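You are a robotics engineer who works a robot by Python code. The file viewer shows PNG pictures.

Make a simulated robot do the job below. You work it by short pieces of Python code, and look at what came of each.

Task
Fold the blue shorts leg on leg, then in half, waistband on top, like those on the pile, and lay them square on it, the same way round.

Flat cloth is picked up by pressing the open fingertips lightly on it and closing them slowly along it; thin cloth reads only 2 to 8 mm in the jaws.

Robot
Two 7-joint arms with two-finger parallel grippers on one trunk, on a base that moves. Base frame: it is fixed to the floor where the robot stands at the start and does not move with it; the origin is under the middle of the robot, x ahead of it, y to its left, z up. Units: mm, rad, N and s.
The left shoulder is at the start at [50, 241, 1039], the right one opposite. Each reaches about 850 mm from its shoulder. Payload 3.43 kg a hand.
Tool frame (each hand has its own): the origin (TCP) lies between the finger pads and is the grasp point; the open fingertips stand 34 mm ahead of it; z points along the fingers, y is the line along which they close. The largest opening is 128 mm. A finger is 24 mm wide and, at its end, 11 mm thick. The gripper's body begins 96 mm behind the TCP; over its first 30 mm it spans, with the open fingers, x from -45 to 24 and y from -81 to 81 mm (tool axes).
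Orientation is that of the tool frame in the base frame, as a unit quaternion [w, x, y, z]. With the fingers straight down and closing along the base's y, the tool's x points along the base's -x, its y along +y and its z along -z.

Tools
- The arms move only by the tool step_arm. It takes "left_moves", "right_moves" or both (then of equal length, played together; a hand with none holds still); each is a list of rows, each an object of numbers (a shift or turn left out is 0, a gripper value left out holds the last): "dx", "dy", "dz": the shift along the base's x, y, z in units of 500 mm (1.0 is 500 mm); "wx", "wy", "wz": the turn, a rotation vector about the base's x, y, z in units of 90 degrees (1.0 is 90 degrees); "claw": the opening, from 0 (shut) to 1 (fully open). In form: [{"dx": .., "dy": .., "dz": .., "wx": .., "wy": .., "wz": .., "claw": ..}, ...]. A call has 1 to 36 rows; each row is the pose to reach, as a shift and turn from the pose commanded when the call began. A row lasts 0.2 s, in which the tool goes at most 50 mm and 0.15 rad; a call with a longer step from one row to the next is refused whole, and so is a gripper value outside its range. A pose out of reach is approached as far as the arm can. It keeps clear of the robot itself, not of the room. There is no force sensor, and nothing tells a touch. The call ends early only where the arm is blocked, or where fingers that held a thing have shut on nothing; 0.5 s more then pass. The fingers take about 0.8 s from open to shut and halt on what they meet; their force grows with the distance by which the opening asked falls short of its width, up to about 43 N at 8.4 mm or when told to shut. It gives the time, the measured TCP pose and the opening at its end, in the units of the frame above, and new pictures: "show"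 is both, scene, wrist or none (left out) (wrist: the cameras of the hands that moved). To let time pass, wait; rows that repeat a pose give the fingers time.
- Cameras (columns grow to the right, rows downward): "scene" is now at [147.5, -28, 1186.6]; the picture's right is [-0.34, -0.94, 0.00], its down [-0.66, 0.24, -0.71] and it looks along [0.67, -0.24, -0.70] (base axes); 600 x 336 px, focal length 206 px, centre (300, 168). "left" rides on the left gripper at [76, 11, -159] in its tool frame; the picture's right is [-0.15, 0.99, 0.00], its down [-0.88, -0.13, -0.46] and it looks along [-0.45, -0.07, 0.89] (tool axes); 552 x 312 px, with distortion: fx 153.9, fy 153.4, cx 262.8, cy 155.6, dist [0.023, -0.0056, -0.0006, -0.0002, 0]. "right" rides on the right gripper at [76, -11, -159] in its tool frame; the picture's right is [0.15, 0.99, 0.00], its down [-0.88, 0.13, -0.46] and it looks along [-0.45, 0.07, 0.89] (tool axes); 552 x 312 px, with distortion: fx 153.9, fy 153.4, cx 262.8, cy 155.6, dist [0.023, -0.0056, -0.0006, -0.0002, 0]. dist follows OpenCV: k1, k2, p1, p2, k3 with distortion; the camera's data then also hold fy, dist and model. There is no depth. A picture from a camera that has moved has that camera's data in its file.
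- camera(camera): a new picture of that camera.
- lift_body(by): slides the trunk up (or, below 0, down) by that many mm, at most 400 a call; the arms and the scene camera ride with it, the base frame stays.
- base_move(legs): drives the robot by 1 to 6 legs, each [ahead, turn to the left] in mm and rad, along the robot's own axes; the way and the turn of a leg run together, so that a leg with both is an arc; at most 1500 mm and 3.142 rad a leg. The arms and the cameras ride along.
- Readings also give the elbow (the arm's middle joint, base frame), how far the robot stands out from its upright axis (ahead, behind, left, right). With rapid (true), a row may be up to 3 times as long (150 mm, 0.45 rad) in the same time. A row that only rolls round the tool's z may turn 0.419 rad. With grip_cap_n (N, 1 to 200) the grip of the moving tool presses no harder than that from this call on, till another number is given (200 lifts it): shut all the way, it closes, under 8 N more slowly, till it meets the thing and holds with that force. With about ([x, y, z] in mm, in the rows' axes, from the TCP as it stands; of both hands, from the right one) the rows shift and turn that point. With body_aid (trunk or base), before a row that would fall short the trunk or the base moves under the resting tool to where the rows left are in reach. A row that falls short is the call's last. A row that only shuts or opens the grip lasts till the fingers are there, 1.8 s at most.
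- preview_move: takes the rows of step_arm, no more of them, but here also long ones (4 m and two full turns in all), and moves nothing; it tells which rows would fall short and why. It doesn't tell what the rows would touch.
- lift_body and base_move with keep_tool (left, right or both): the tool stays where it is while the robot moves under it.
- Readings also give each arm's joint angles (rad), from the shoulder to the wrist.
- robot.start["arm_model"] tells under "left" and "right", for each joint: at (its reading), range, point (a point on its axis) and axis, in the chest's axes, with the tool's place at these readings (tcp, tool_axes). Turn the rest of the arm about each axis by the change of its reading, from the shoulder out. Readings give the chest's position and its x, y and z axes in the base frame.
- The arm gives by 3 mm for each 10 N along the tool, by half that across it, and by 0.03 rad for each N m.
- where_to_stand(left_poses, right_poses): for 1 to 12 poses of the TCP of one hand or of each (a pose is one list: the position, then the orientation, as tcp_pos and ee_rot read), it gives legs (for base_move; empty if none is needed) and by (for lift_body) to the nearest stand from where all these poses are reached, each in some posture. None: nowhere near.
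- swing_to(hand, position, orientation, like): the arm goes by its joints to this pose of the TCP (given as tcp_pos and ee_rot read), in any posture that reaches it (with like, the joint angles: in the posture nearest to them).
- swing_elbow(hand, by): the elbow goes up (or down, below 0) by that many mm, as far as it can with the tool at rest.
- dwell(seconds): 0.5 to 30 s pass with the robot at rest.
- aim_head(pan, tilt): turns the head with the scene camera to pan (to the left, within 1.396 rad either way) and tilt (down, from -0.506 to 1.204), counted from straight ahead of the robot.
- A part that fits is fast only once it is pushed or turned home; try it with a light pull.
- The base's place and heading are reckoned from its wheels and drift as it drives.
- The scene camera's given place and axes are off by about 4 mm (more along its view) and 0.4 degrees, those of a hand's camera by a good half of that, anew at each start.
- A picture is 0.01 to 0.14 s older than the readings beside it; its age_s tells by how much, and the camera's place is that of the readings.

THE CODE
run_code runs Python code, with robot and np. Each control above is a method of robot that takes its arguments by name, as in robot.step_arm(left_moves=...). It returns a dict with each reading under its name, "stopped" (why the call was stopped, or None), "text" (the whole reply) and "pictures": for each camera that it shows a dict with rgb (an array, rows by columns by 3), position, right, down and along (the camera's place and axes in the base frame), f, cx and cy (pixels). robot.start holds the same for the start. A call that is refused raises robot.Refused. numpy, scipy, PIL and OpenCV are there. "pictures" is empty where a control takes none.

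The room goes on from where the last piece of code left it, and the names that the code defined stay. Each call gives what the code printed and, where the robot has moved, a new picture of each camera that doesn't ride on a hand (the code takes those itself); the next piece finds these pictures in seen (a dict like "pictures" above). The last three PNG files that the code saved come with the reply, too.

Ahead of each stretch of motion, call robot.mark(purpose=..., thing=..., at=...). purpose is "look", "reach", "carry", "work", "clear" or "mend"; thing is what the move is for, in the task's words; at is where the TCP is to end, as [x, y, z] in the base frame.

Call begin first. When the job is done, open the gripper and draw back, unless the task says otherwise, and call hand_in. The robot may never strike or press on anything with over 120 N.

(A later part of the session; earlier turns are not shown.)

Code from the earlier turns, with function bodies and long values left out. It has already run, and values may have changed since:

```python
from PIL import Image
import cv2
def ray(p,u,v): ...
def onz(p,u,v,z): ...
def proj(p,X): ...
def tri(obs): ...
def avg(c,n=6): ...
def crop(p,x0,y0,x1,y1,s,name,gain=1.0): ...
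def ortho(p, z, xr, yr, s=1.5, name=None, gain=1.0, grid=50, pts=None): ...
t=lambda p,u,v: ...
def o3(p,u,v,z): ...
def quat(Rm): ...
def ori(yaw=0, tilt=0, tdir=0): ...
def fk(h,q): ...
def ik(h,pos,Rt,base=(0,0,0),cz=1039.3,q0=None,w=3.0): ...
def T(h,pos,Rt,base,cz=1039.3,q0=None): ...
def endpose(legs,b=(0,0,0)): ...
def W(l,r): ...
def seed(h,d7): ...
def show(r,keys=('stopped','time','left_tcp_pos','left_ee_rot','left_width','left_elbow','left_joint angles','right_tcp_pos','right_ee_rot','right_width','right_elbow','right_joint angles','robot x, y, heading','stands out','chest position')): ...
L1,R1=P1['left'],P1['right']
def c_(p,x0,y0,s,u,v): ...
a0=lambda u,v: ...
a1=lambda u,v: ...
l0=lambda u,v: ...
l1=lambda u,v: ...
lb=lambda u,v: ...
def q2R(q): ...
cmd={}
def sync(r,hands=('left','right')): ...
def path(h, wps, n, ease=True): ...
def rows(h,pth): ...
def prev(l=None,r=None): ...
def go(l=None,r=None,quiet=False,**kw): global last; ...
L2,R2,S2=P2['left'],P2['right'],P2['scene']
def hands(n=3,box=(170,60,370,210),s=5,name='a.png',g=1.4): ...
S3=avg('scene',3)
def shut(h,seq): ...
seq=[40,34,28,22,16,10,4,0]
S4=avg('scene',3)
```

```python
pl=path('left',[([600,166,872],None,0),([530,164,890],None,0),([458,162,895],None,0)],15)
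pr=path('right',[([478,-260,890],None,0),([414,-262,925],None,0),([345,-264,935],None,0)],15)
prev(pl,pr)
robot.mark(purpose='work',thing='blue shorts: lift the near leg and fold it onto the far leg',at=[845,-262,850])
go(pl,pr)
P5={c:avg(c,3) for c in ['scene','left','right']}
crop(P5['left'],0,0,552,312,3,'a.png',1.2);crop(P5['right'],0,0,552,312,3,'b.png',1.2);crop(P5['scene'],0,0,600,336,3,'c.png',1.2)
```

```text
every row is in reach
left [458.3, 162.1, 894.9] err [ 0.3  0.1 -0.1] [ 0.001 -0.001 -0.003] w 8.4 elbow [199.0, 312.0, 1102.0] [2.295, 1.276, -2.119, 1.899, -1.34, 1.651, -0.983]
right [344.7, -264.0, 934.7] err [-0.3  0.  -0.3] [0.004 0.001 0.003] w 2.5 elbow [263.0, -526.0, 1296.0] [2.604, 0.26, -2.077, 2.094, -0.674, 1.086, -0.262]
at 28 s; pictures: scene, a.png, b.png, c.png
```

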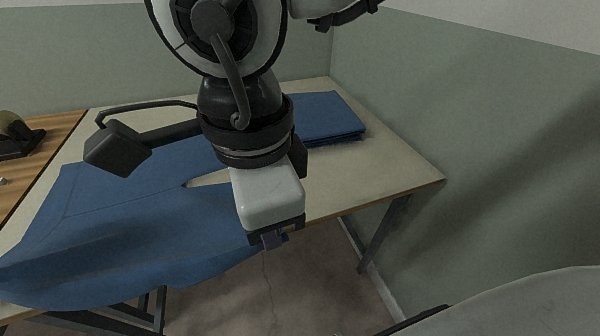

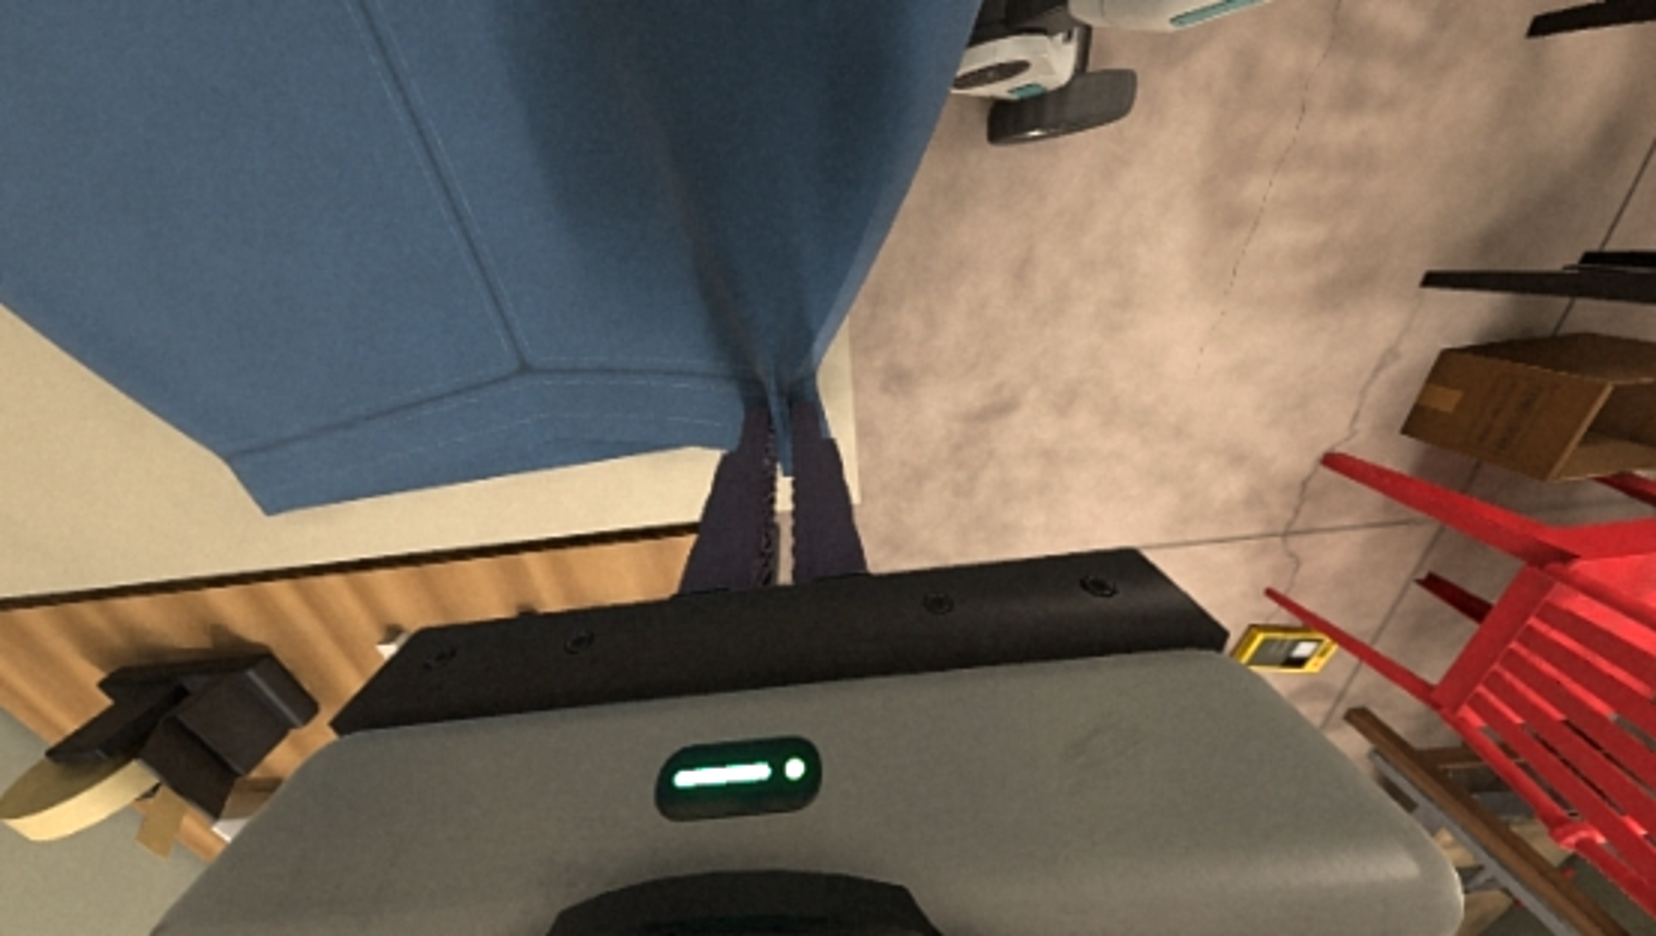

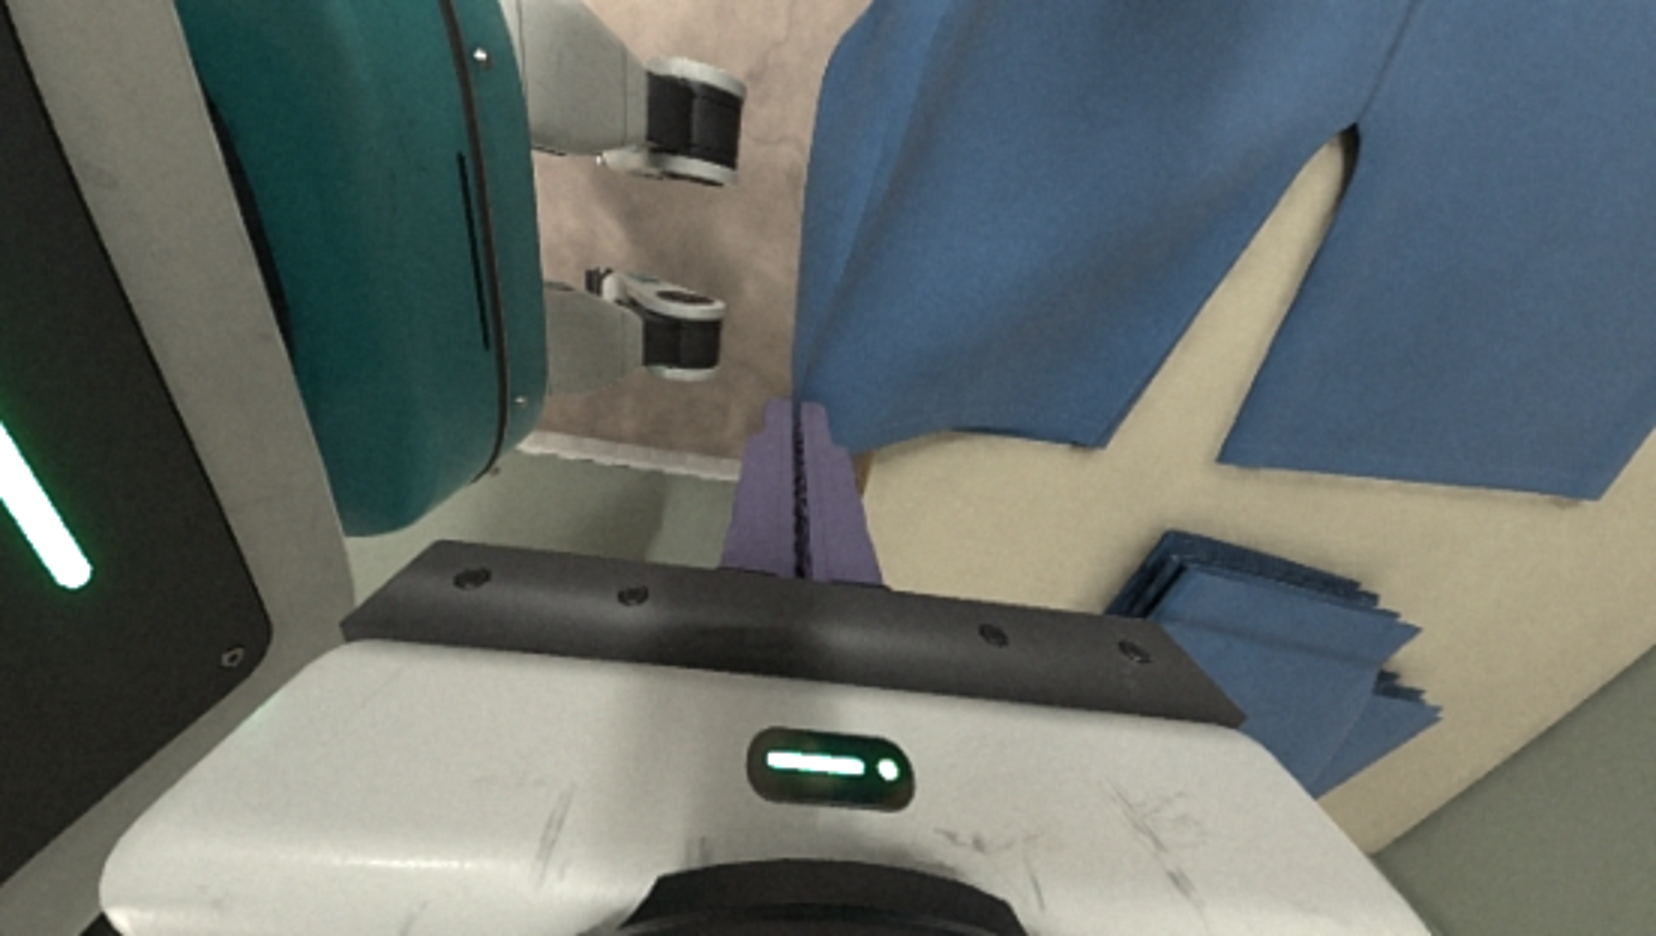

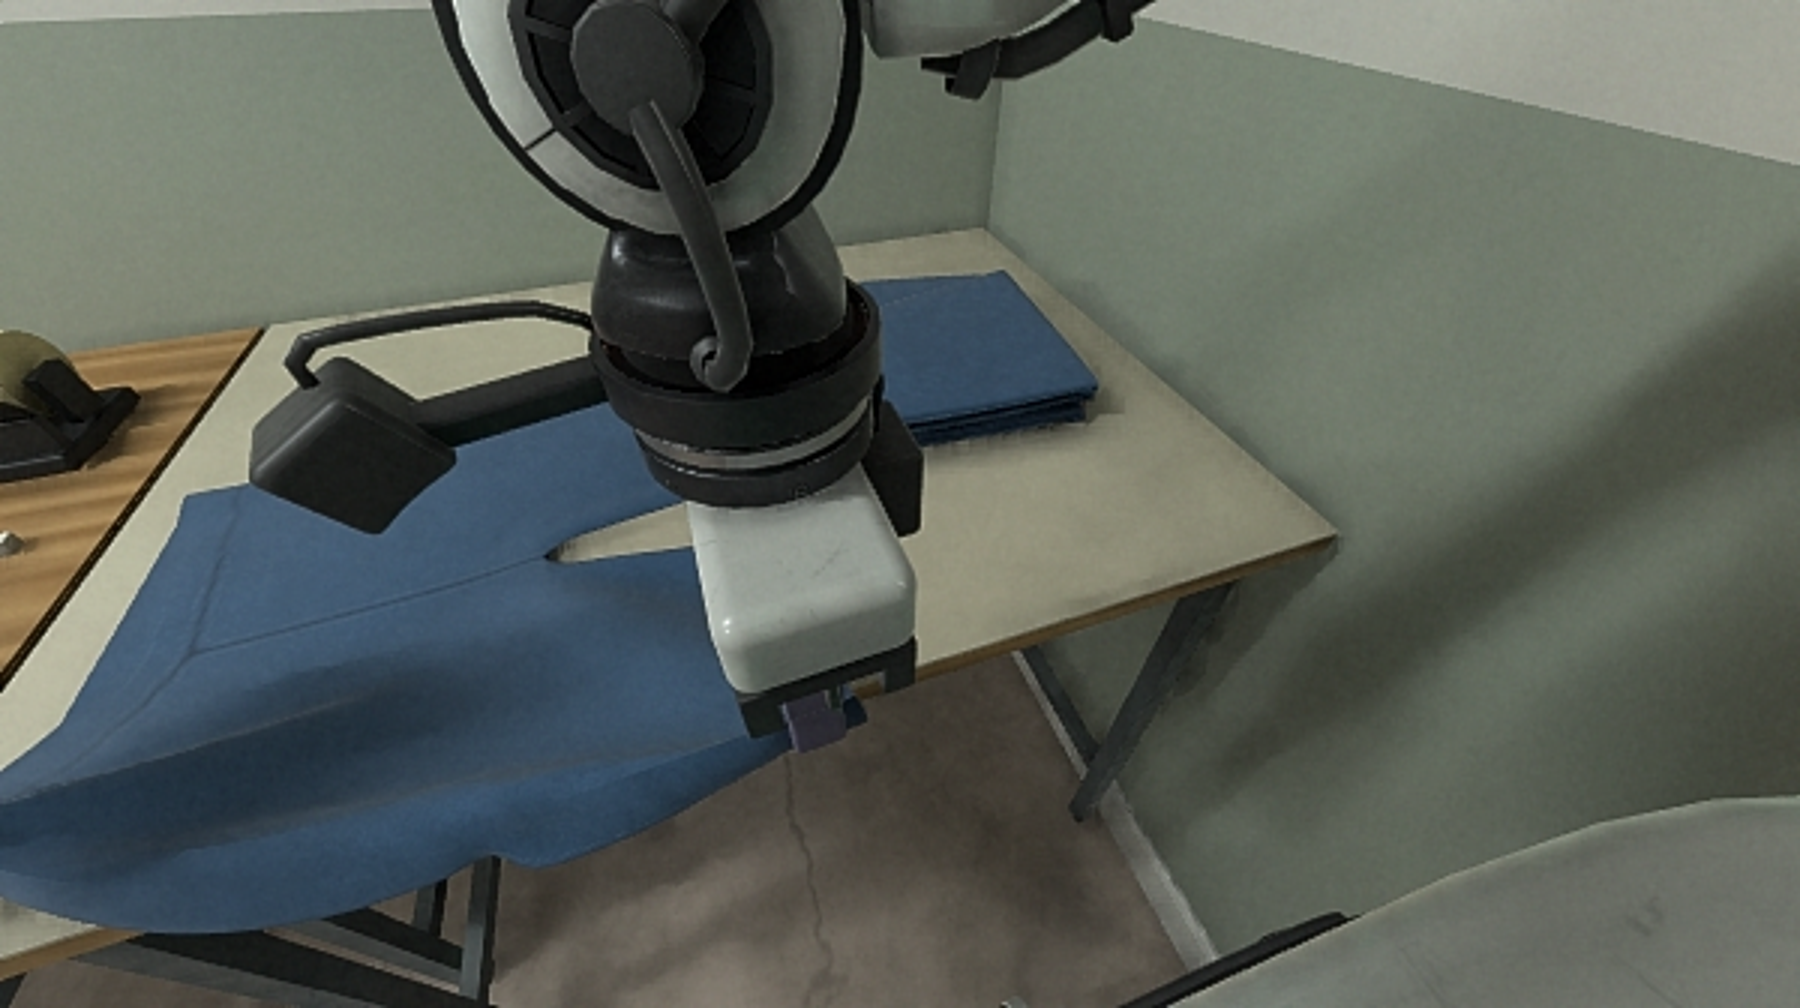

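```python
L5,R5,S5=P5['left'],P5['right'],P5['scene']
print('seam T',tri([t(L5,524,370),t(S5,190,655)]),'crotch',tri([t(R5,1356,125),t(S5,546,558)]))
print('waist far',tri([t(L5,270,516),t(S5,187,495)]),o3(L5,270,516,812),o3(L5,230,458,808))
print('hem far outer',o3(R5,1600,499,807),'inner',o3(R5,1219,461,807),'near inner',o3(R5,1104,447,807))
print('screw',tri([t(R5,520,401),t(R2,203,401)]),'knee',tri([t(R5,722,340),t(R2,626,340)]))
print('chest screw',tri([t(R5,232,657),t(R1,1030,13)]))
# tangent rays of the teal belly
for p,uv in ((R5,(546,380)),(R5,(535,200)),(R2,(276,420)),(R2,(245,270)),(R1,(1140,127))):
    print([o3(p,*uv,z)[:2].tolist() for z in (700,750,800,850,900)])
print('table edge',o3(R5,866,500,801),o3(R2,672,400,801),o3(R2,688,20,801))
ortho(L5,807,(380,900),(-50,260),2.2,'a.png',1.3,grid=25)
ortho(R5,807,(380,980),(-420,-30),2.2,'b.png',1.3,grid=25)
```

```text
seam T (array([595.8, 130.7, 810. ]), [1.6, 1.6]) crotch (array([ 596.1, -101.7,  816.2]), [1.5, 1.5])
waist far (array([783.8, 193.3, 814. ]), [0.8, 0.8]) [785. 194. 812.] [787. 156. 808.]
hem far outer [ 930. -271.  807.] inner [ 645. -283.  807.] near inner [ 564. -285.  807.]
screw (array([ 189.3, -299.9,  832.2]), [0.2, 0.2]) knee (array([ 252.3, -353.1,  362.8]), [3.3, 3.3])
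chest screw (array([ 200.5, -311.8, 1005.3]), [0.2, 0.2])
[[141.0, -333.0], [165.0, -315.0], [190.0, -296.0], [214.0, -278.0], [238.0, -259.0]]
[[146.0, -196.0], [169.0, -195.0], [193.0, -194.0], [217.0, -193.0], [241.0, -192.0]]
[[77.0, -379.0], [132.0, -351.0], [186.0, -323.0], [241.0, -296.0], [295.0, -268.0]]
[[95.0, -262.0], [147.0, -251.0], [199.0, -239.0], [252.0, -228.0], [304.0, -216.0]]
[[163.0, -62.0], [175.0, -91.0], [186.0, -121.0], [198.0, -150.0], [210.0, -179.0]]
table edge [ 416. -353.  801.] [ 415. -276.  801.] [ 418. -109.  801.]
at 28 s; pictures: a.png, b.png
```

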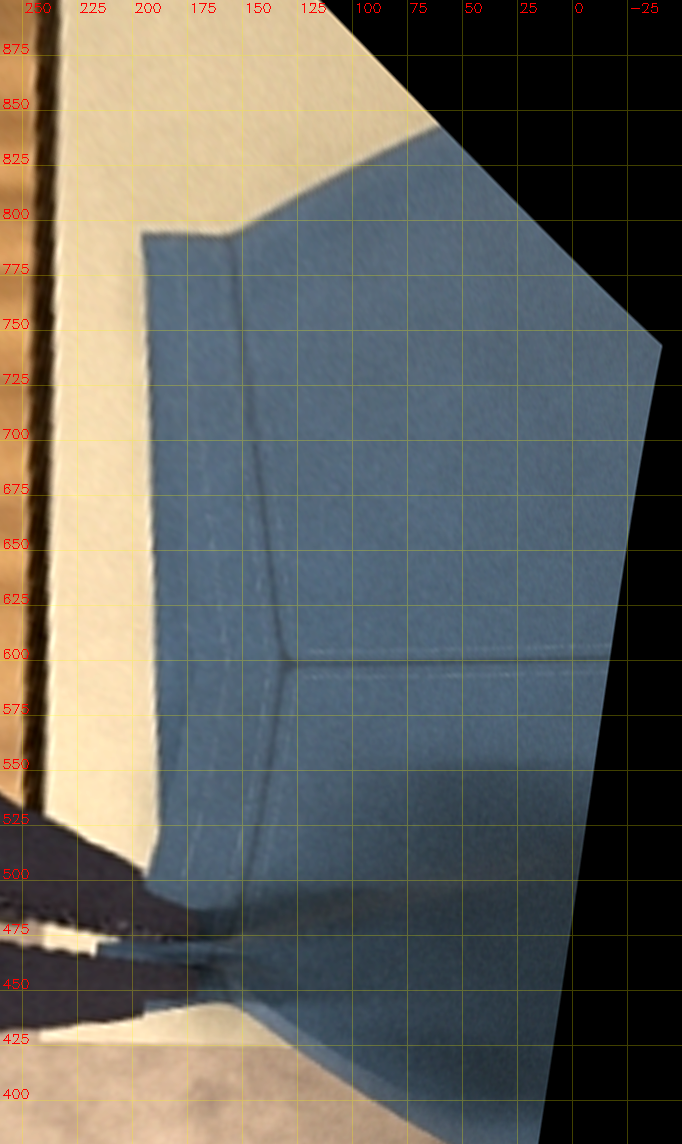

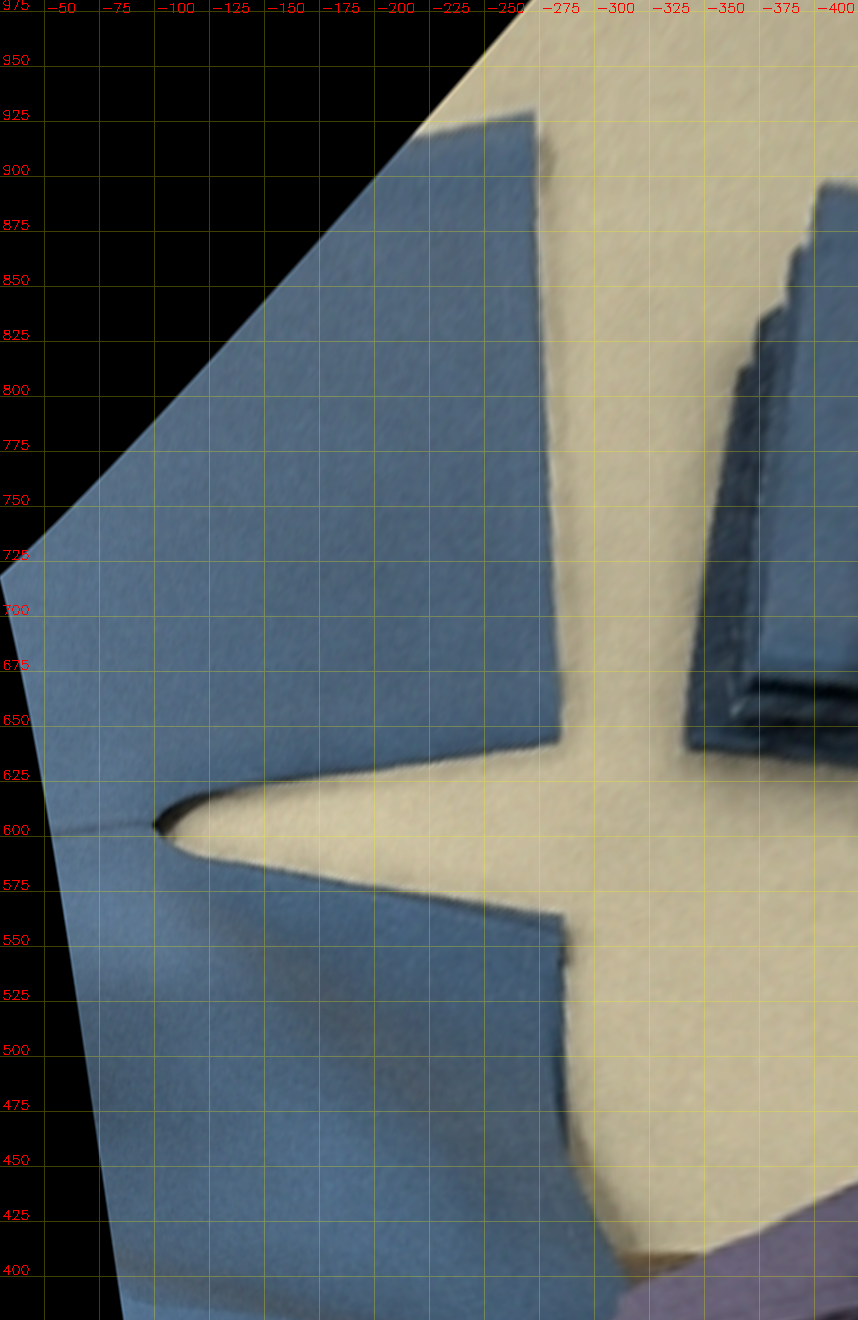

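```python
pl=path('left',[([485,162,922],None,0),([520,163,940],None,0)],11)
pr=path('right',[([420,-261,1015],None,0),([520,-257,1066],None,0)],11)
prev(pl,pr)
go(pl,pr)
r=robot.base_move(legs=[[160,0.017]]); show(r); sync(r); last=r
P6={c:avg(c,3) for c in ['scene','left','right']}
crop(P6['left'],0,0,552,312,3,'a.png',1.2);crop(P6['right'],0,0,552,312,3,'b.png',1.2);crop(P6['scene'],0,0,600,336,3,'c.png',1.2)
```

```text
every row is in reach
left [519.9, 162.6, 939.9] err [-0.1 -0.4 -0.1] [ 0.001  0.001 -0.003] w 8.4 elbow [247.0, 282.0, 1136.0] [2.244, 1.063, -2.056, 1.587, -1.26, 1.686, -1.096]
right [519.7, -257.1, 1065.8] err [-0.3 -0.1 -0.2] [0.001 0.001 0.003] w 2.5 elbow [314.0, -473.0, 1265.0] [2.412, 0.086, -2.072, 1.14, -0.661, 1.642, -0.726]
stopped : None
time : 32.1
left_tcp_pos : [675.1, 169.7, 939.5]
left_ee_rot : [0.0, 0.712, -0.702, -0.001]
left_width : 7.4
left_elbow : [400.0, 284.1, 1136.0]
left_joint angles : [2.244, 1.065, -2.058, 1.588, -1.26, 1.686, -1.096]
right_tcp_pos : [682.2, -250.1, 1065.9]
right_ee_rot : [0.001, 0.7, 0.714, 0.001]
right_width : 2.5
right_elbow : [479.0, -469.0, 1265.0]
right_joint angles : [2.416, 0.086, -2.072, 1.143, -0.663, 1.641, -0.723]
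robot x, y, heading : [216.5, -218.9, -0.004]
stands out : [530.0, 280.0, 570.0, 320.0]
chest position : [215.9, -219.4, 1039.4]
at 33 s; pictures: scene, a.png, b.png, c.png
```

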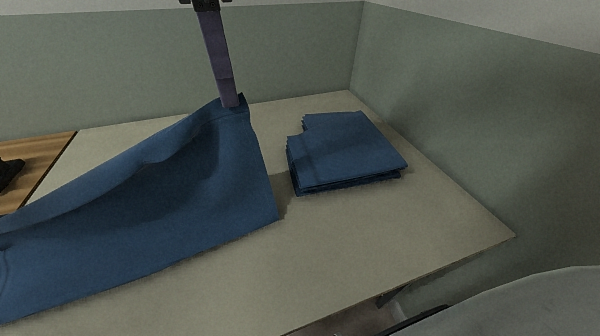

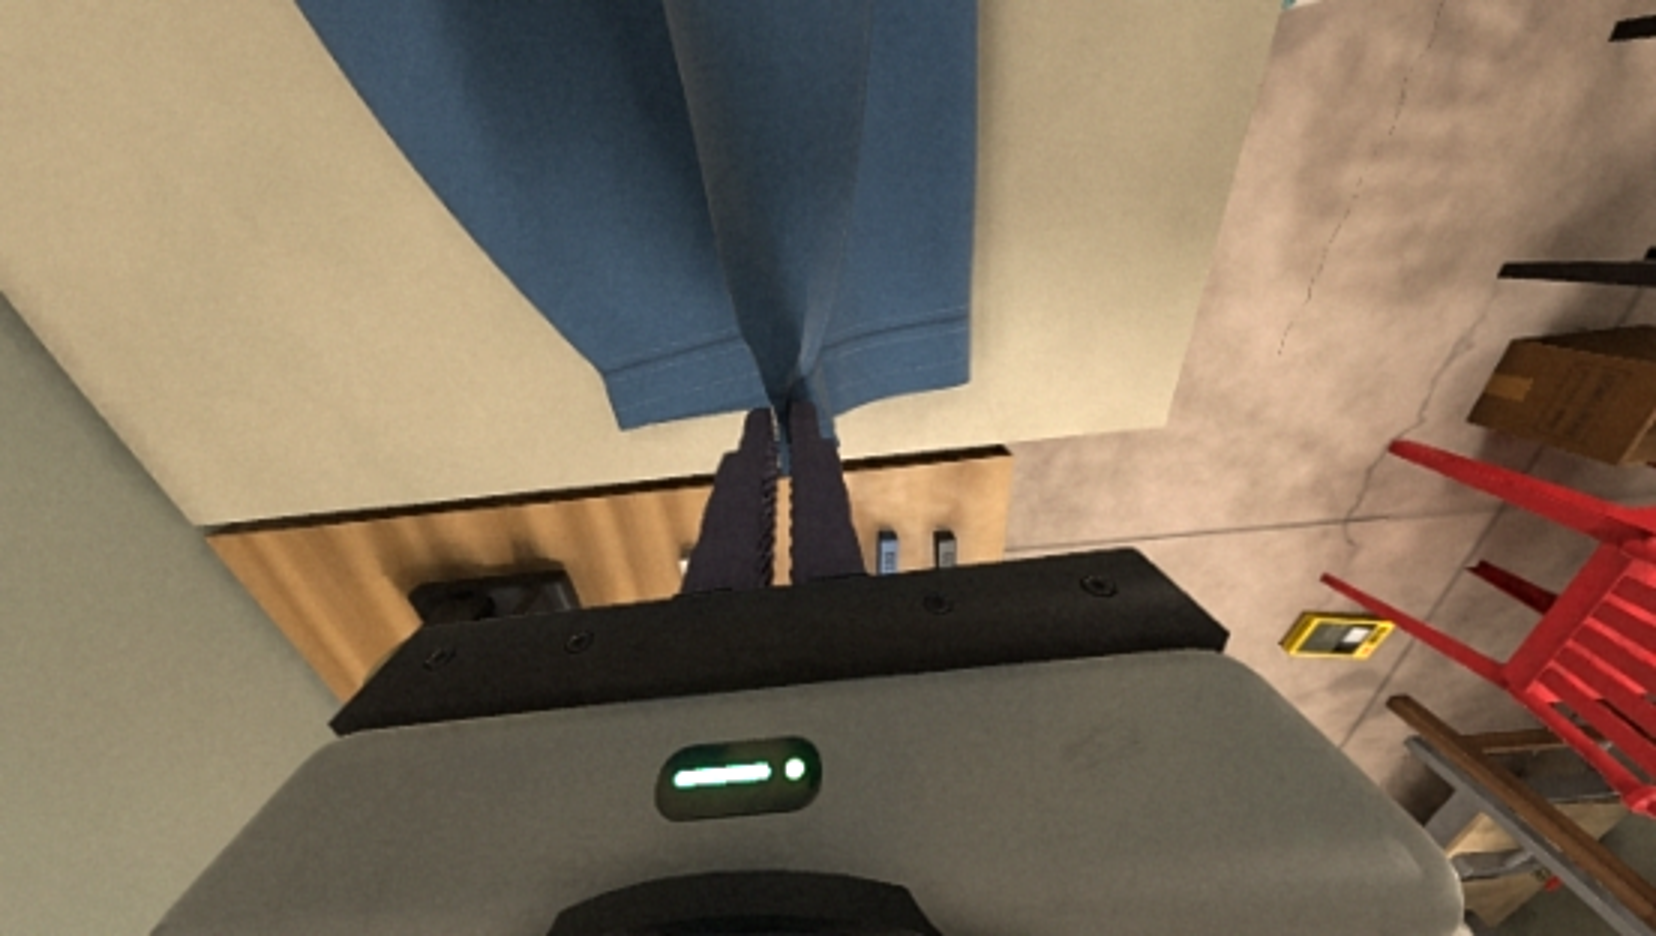

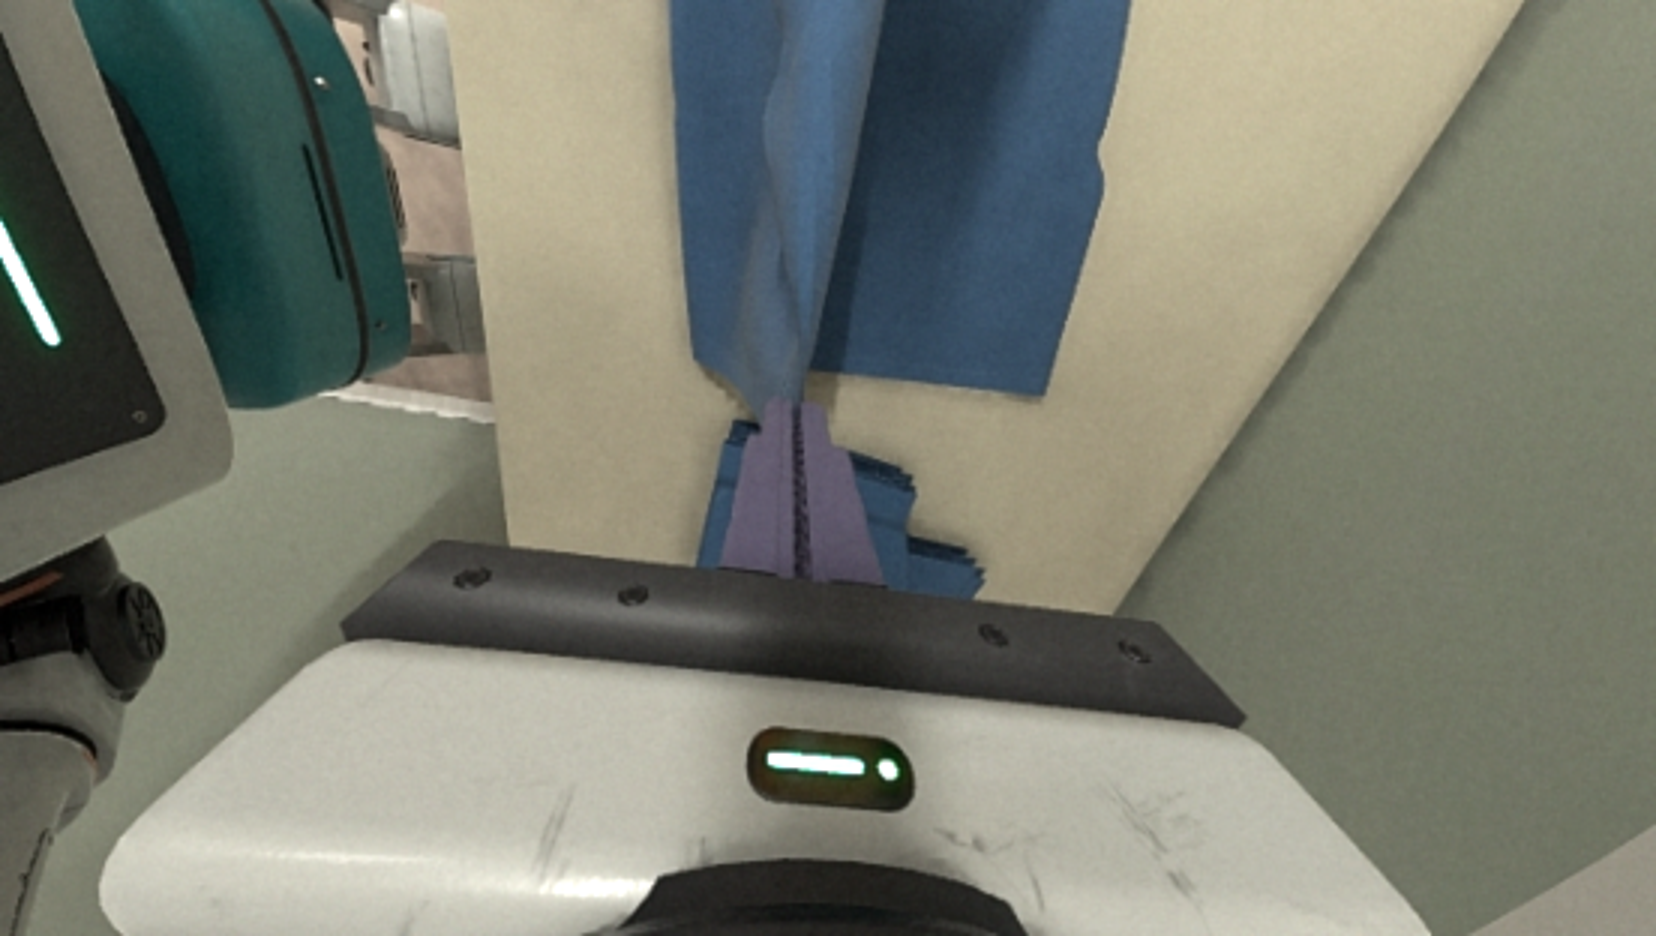

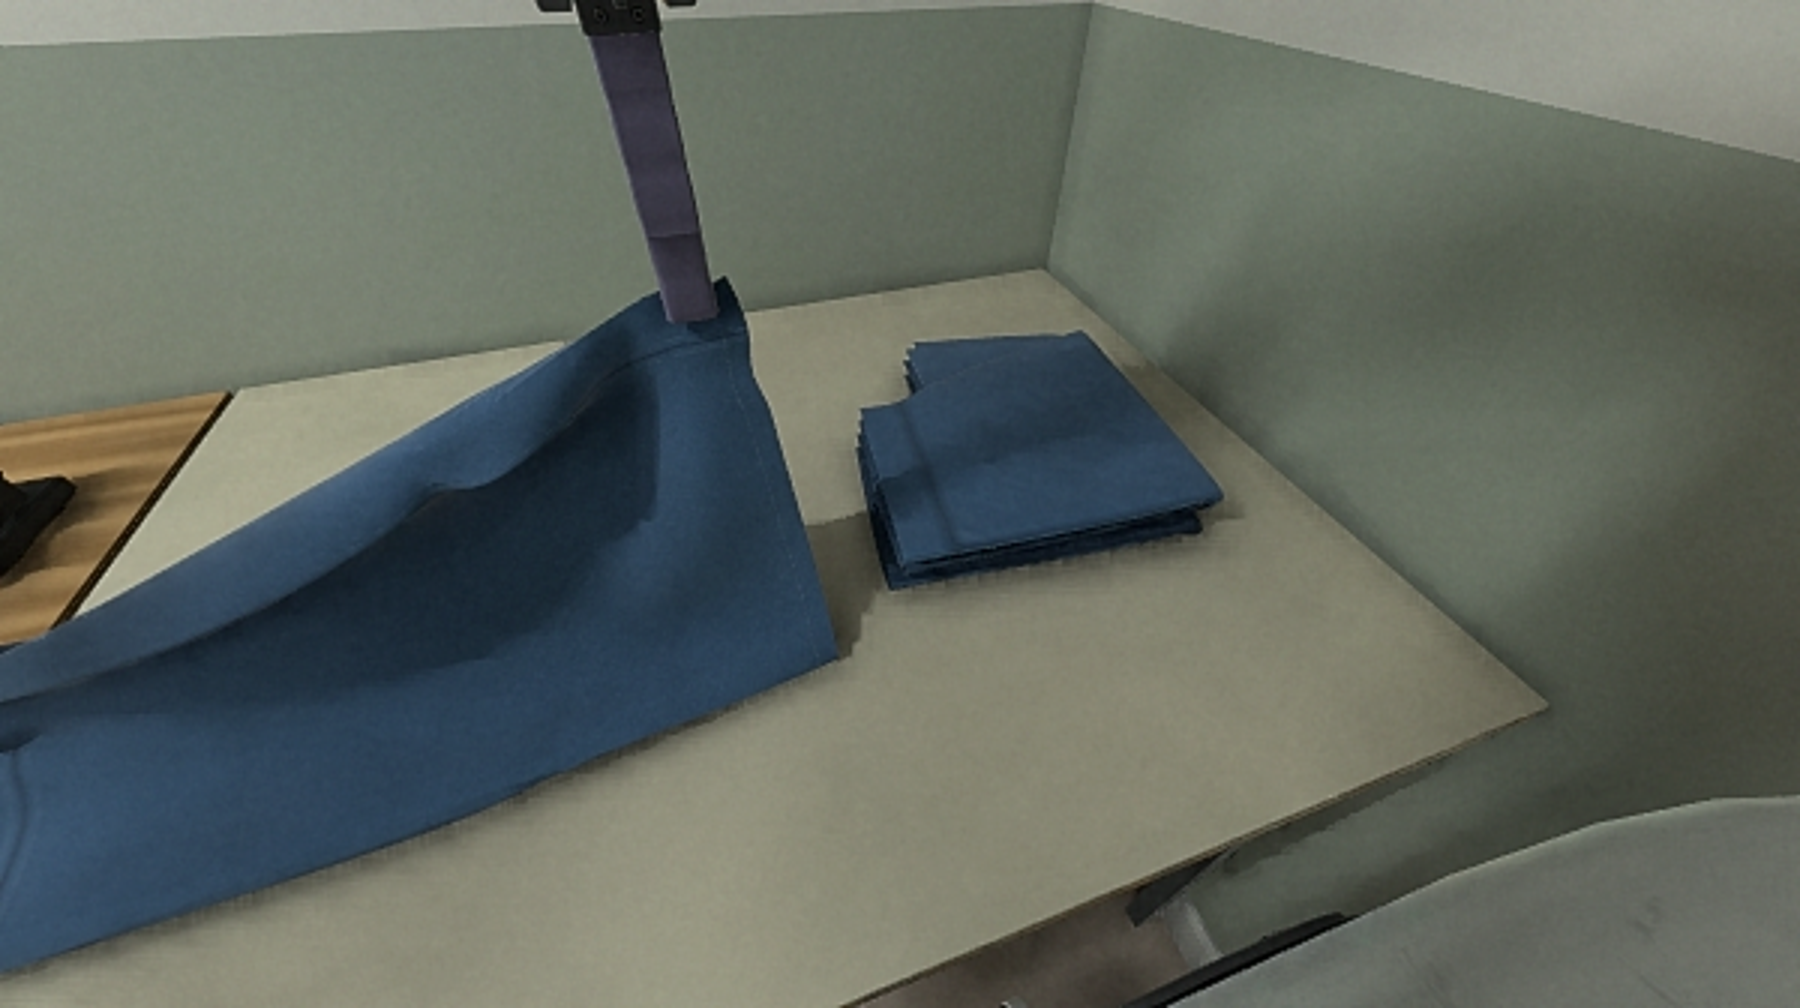

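```python
L6,R6,S6=P6['left'],P6['right'],P6['scene']
print('waist far',o3(L6,621,430,812),o3(L6,604,374,808),'crease',o3(L6,970,382,815))
print('hem far outer',o3(R6,1046,396,808),'inner(top leg)',tri([t(R6,694,358),t(S6,838,658)]))
print('table corner',o3(S6,1547,706,801),o3(L6,1167,428,801))
ortho(L6,808,(500,950),(-50,260),2.2,'a.png',1.3,grid=25)
ortho(R6,808,(500,980),(-420,30),2.2,'b.png',1.3,grid=25)
ortho(S6,850,(550,950),(-700,-300),2.8,'c.png',1.6,grid=25)
```

```text
waist far [794. 196. 812.] [795. 158. 808.] crease [565. 192. 815.]
hem far outer [ 930. -270.  808.] inner(top leg) (array([ 600.6, -287.6,  801.7]), [2.6, 2.6])
table corner [ 404. -720.  801.] [425. 248. 801.]
at 33 s; pictures: a.png, b.png, c.png
```

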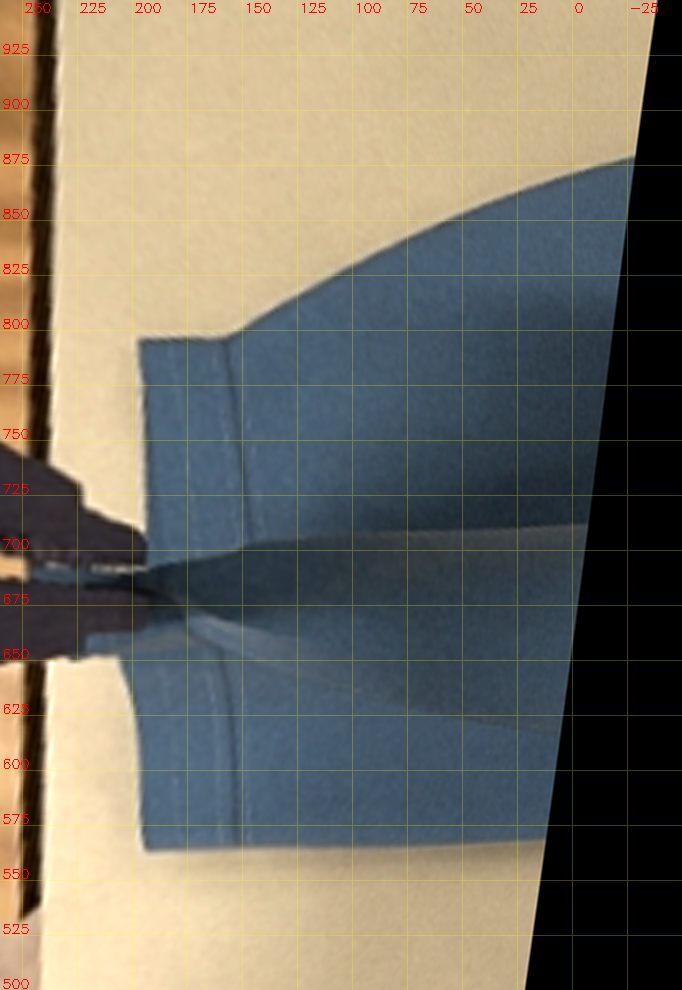

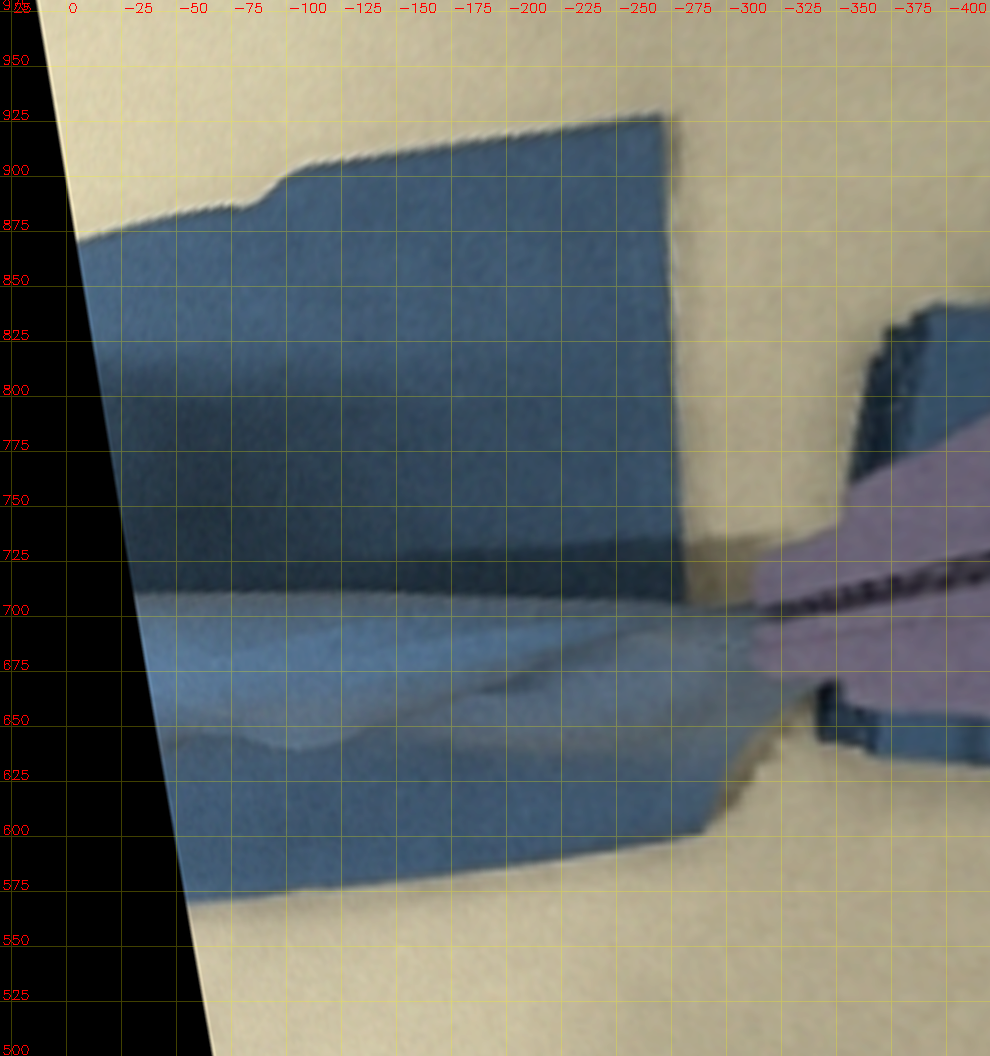

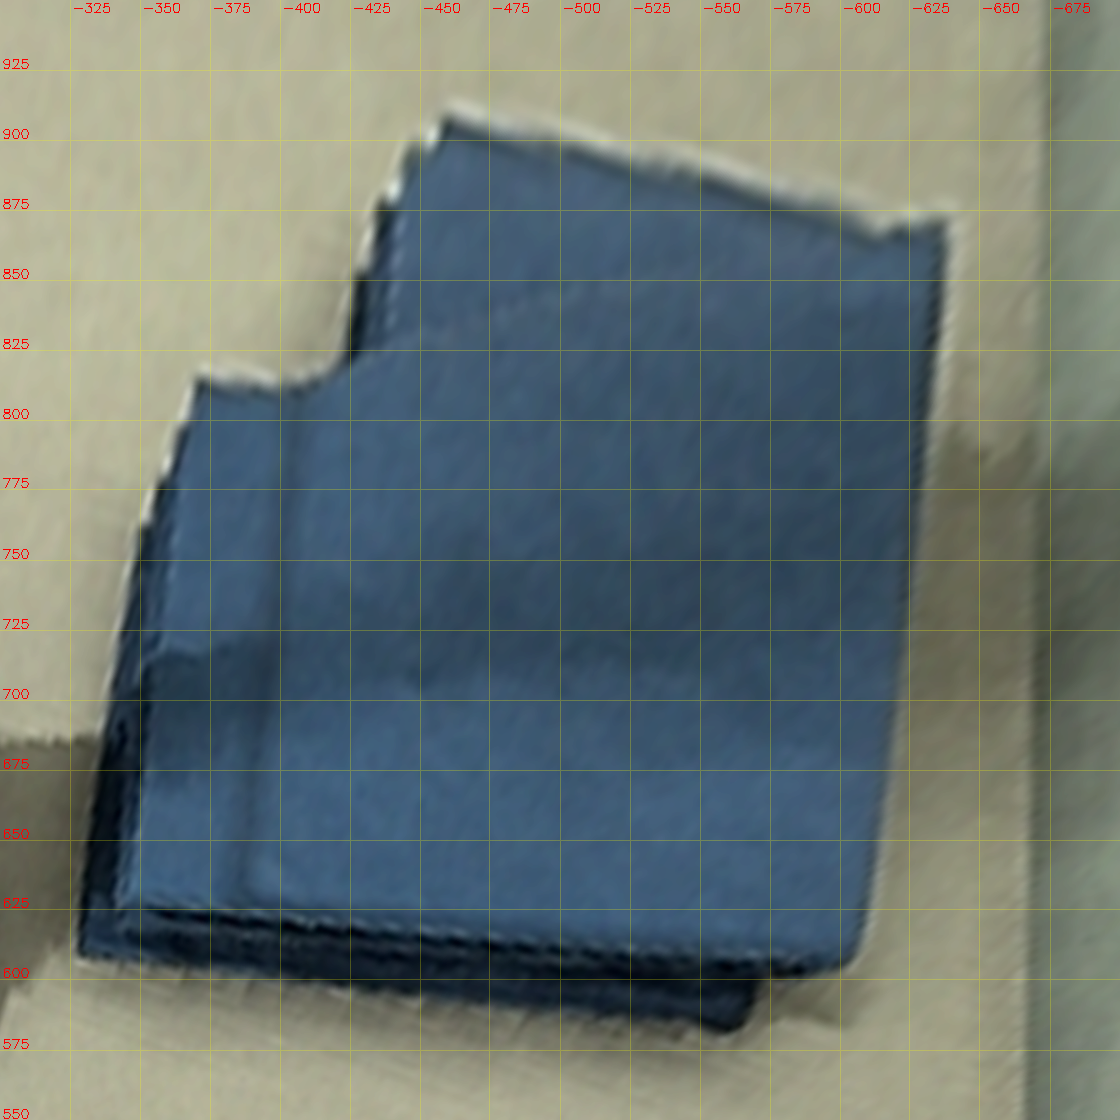

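```python
def tip(p,Rm): return np.array(p,float)-34*Rm[:,2]
Rl=ori(90,-20); Rr=ori(-90,11)
pl=path('left',[(tip([712,169,882],ori(90,-10)),ori(90,-10),0),(tip([735,169,840],Rl),Rl,0)],14)
pr=path('right',[(tip([795,-249,962],ori(-90,5)),ori(-90,5),0),(tip([865,-248,842],Rr),Rr,0)],14)
prev(pl,pr)
go(pl,pr)
P7={c:avg(c,3) for c in ['scene','left','right']}
crop(P7['left'],0,0,552,312,3,'a.png',1.2);crop(P7['right'],0,0,552,312,3,'b.png',1.2);crop(P7['scene'],0,0,600,336,3,'c.png',1.2)
```

```text
every row is in reach
left [747.1, 168.7, 872.3] err [ 0.5 -0.3  0.4] [-0.001  0.002  0.002] w 7.8 elbow [528.0, 177.0, 1103.0] [1.843, 0.578, -2.07, 0.733, -1.129, 1.864, -1.48]
right [859.1, -247.5, 875.8] err [0.6 0.5 0.4] [-0.006  0.002 -0.001] w 2.2 elbow [561.0, -406.0, 1124.0] [1.89, -0.122, -2.204, 0.632, -0.958, 1.319, -0.939]
at 37 s; pictures: scene, a.png, b.png, c.png
```

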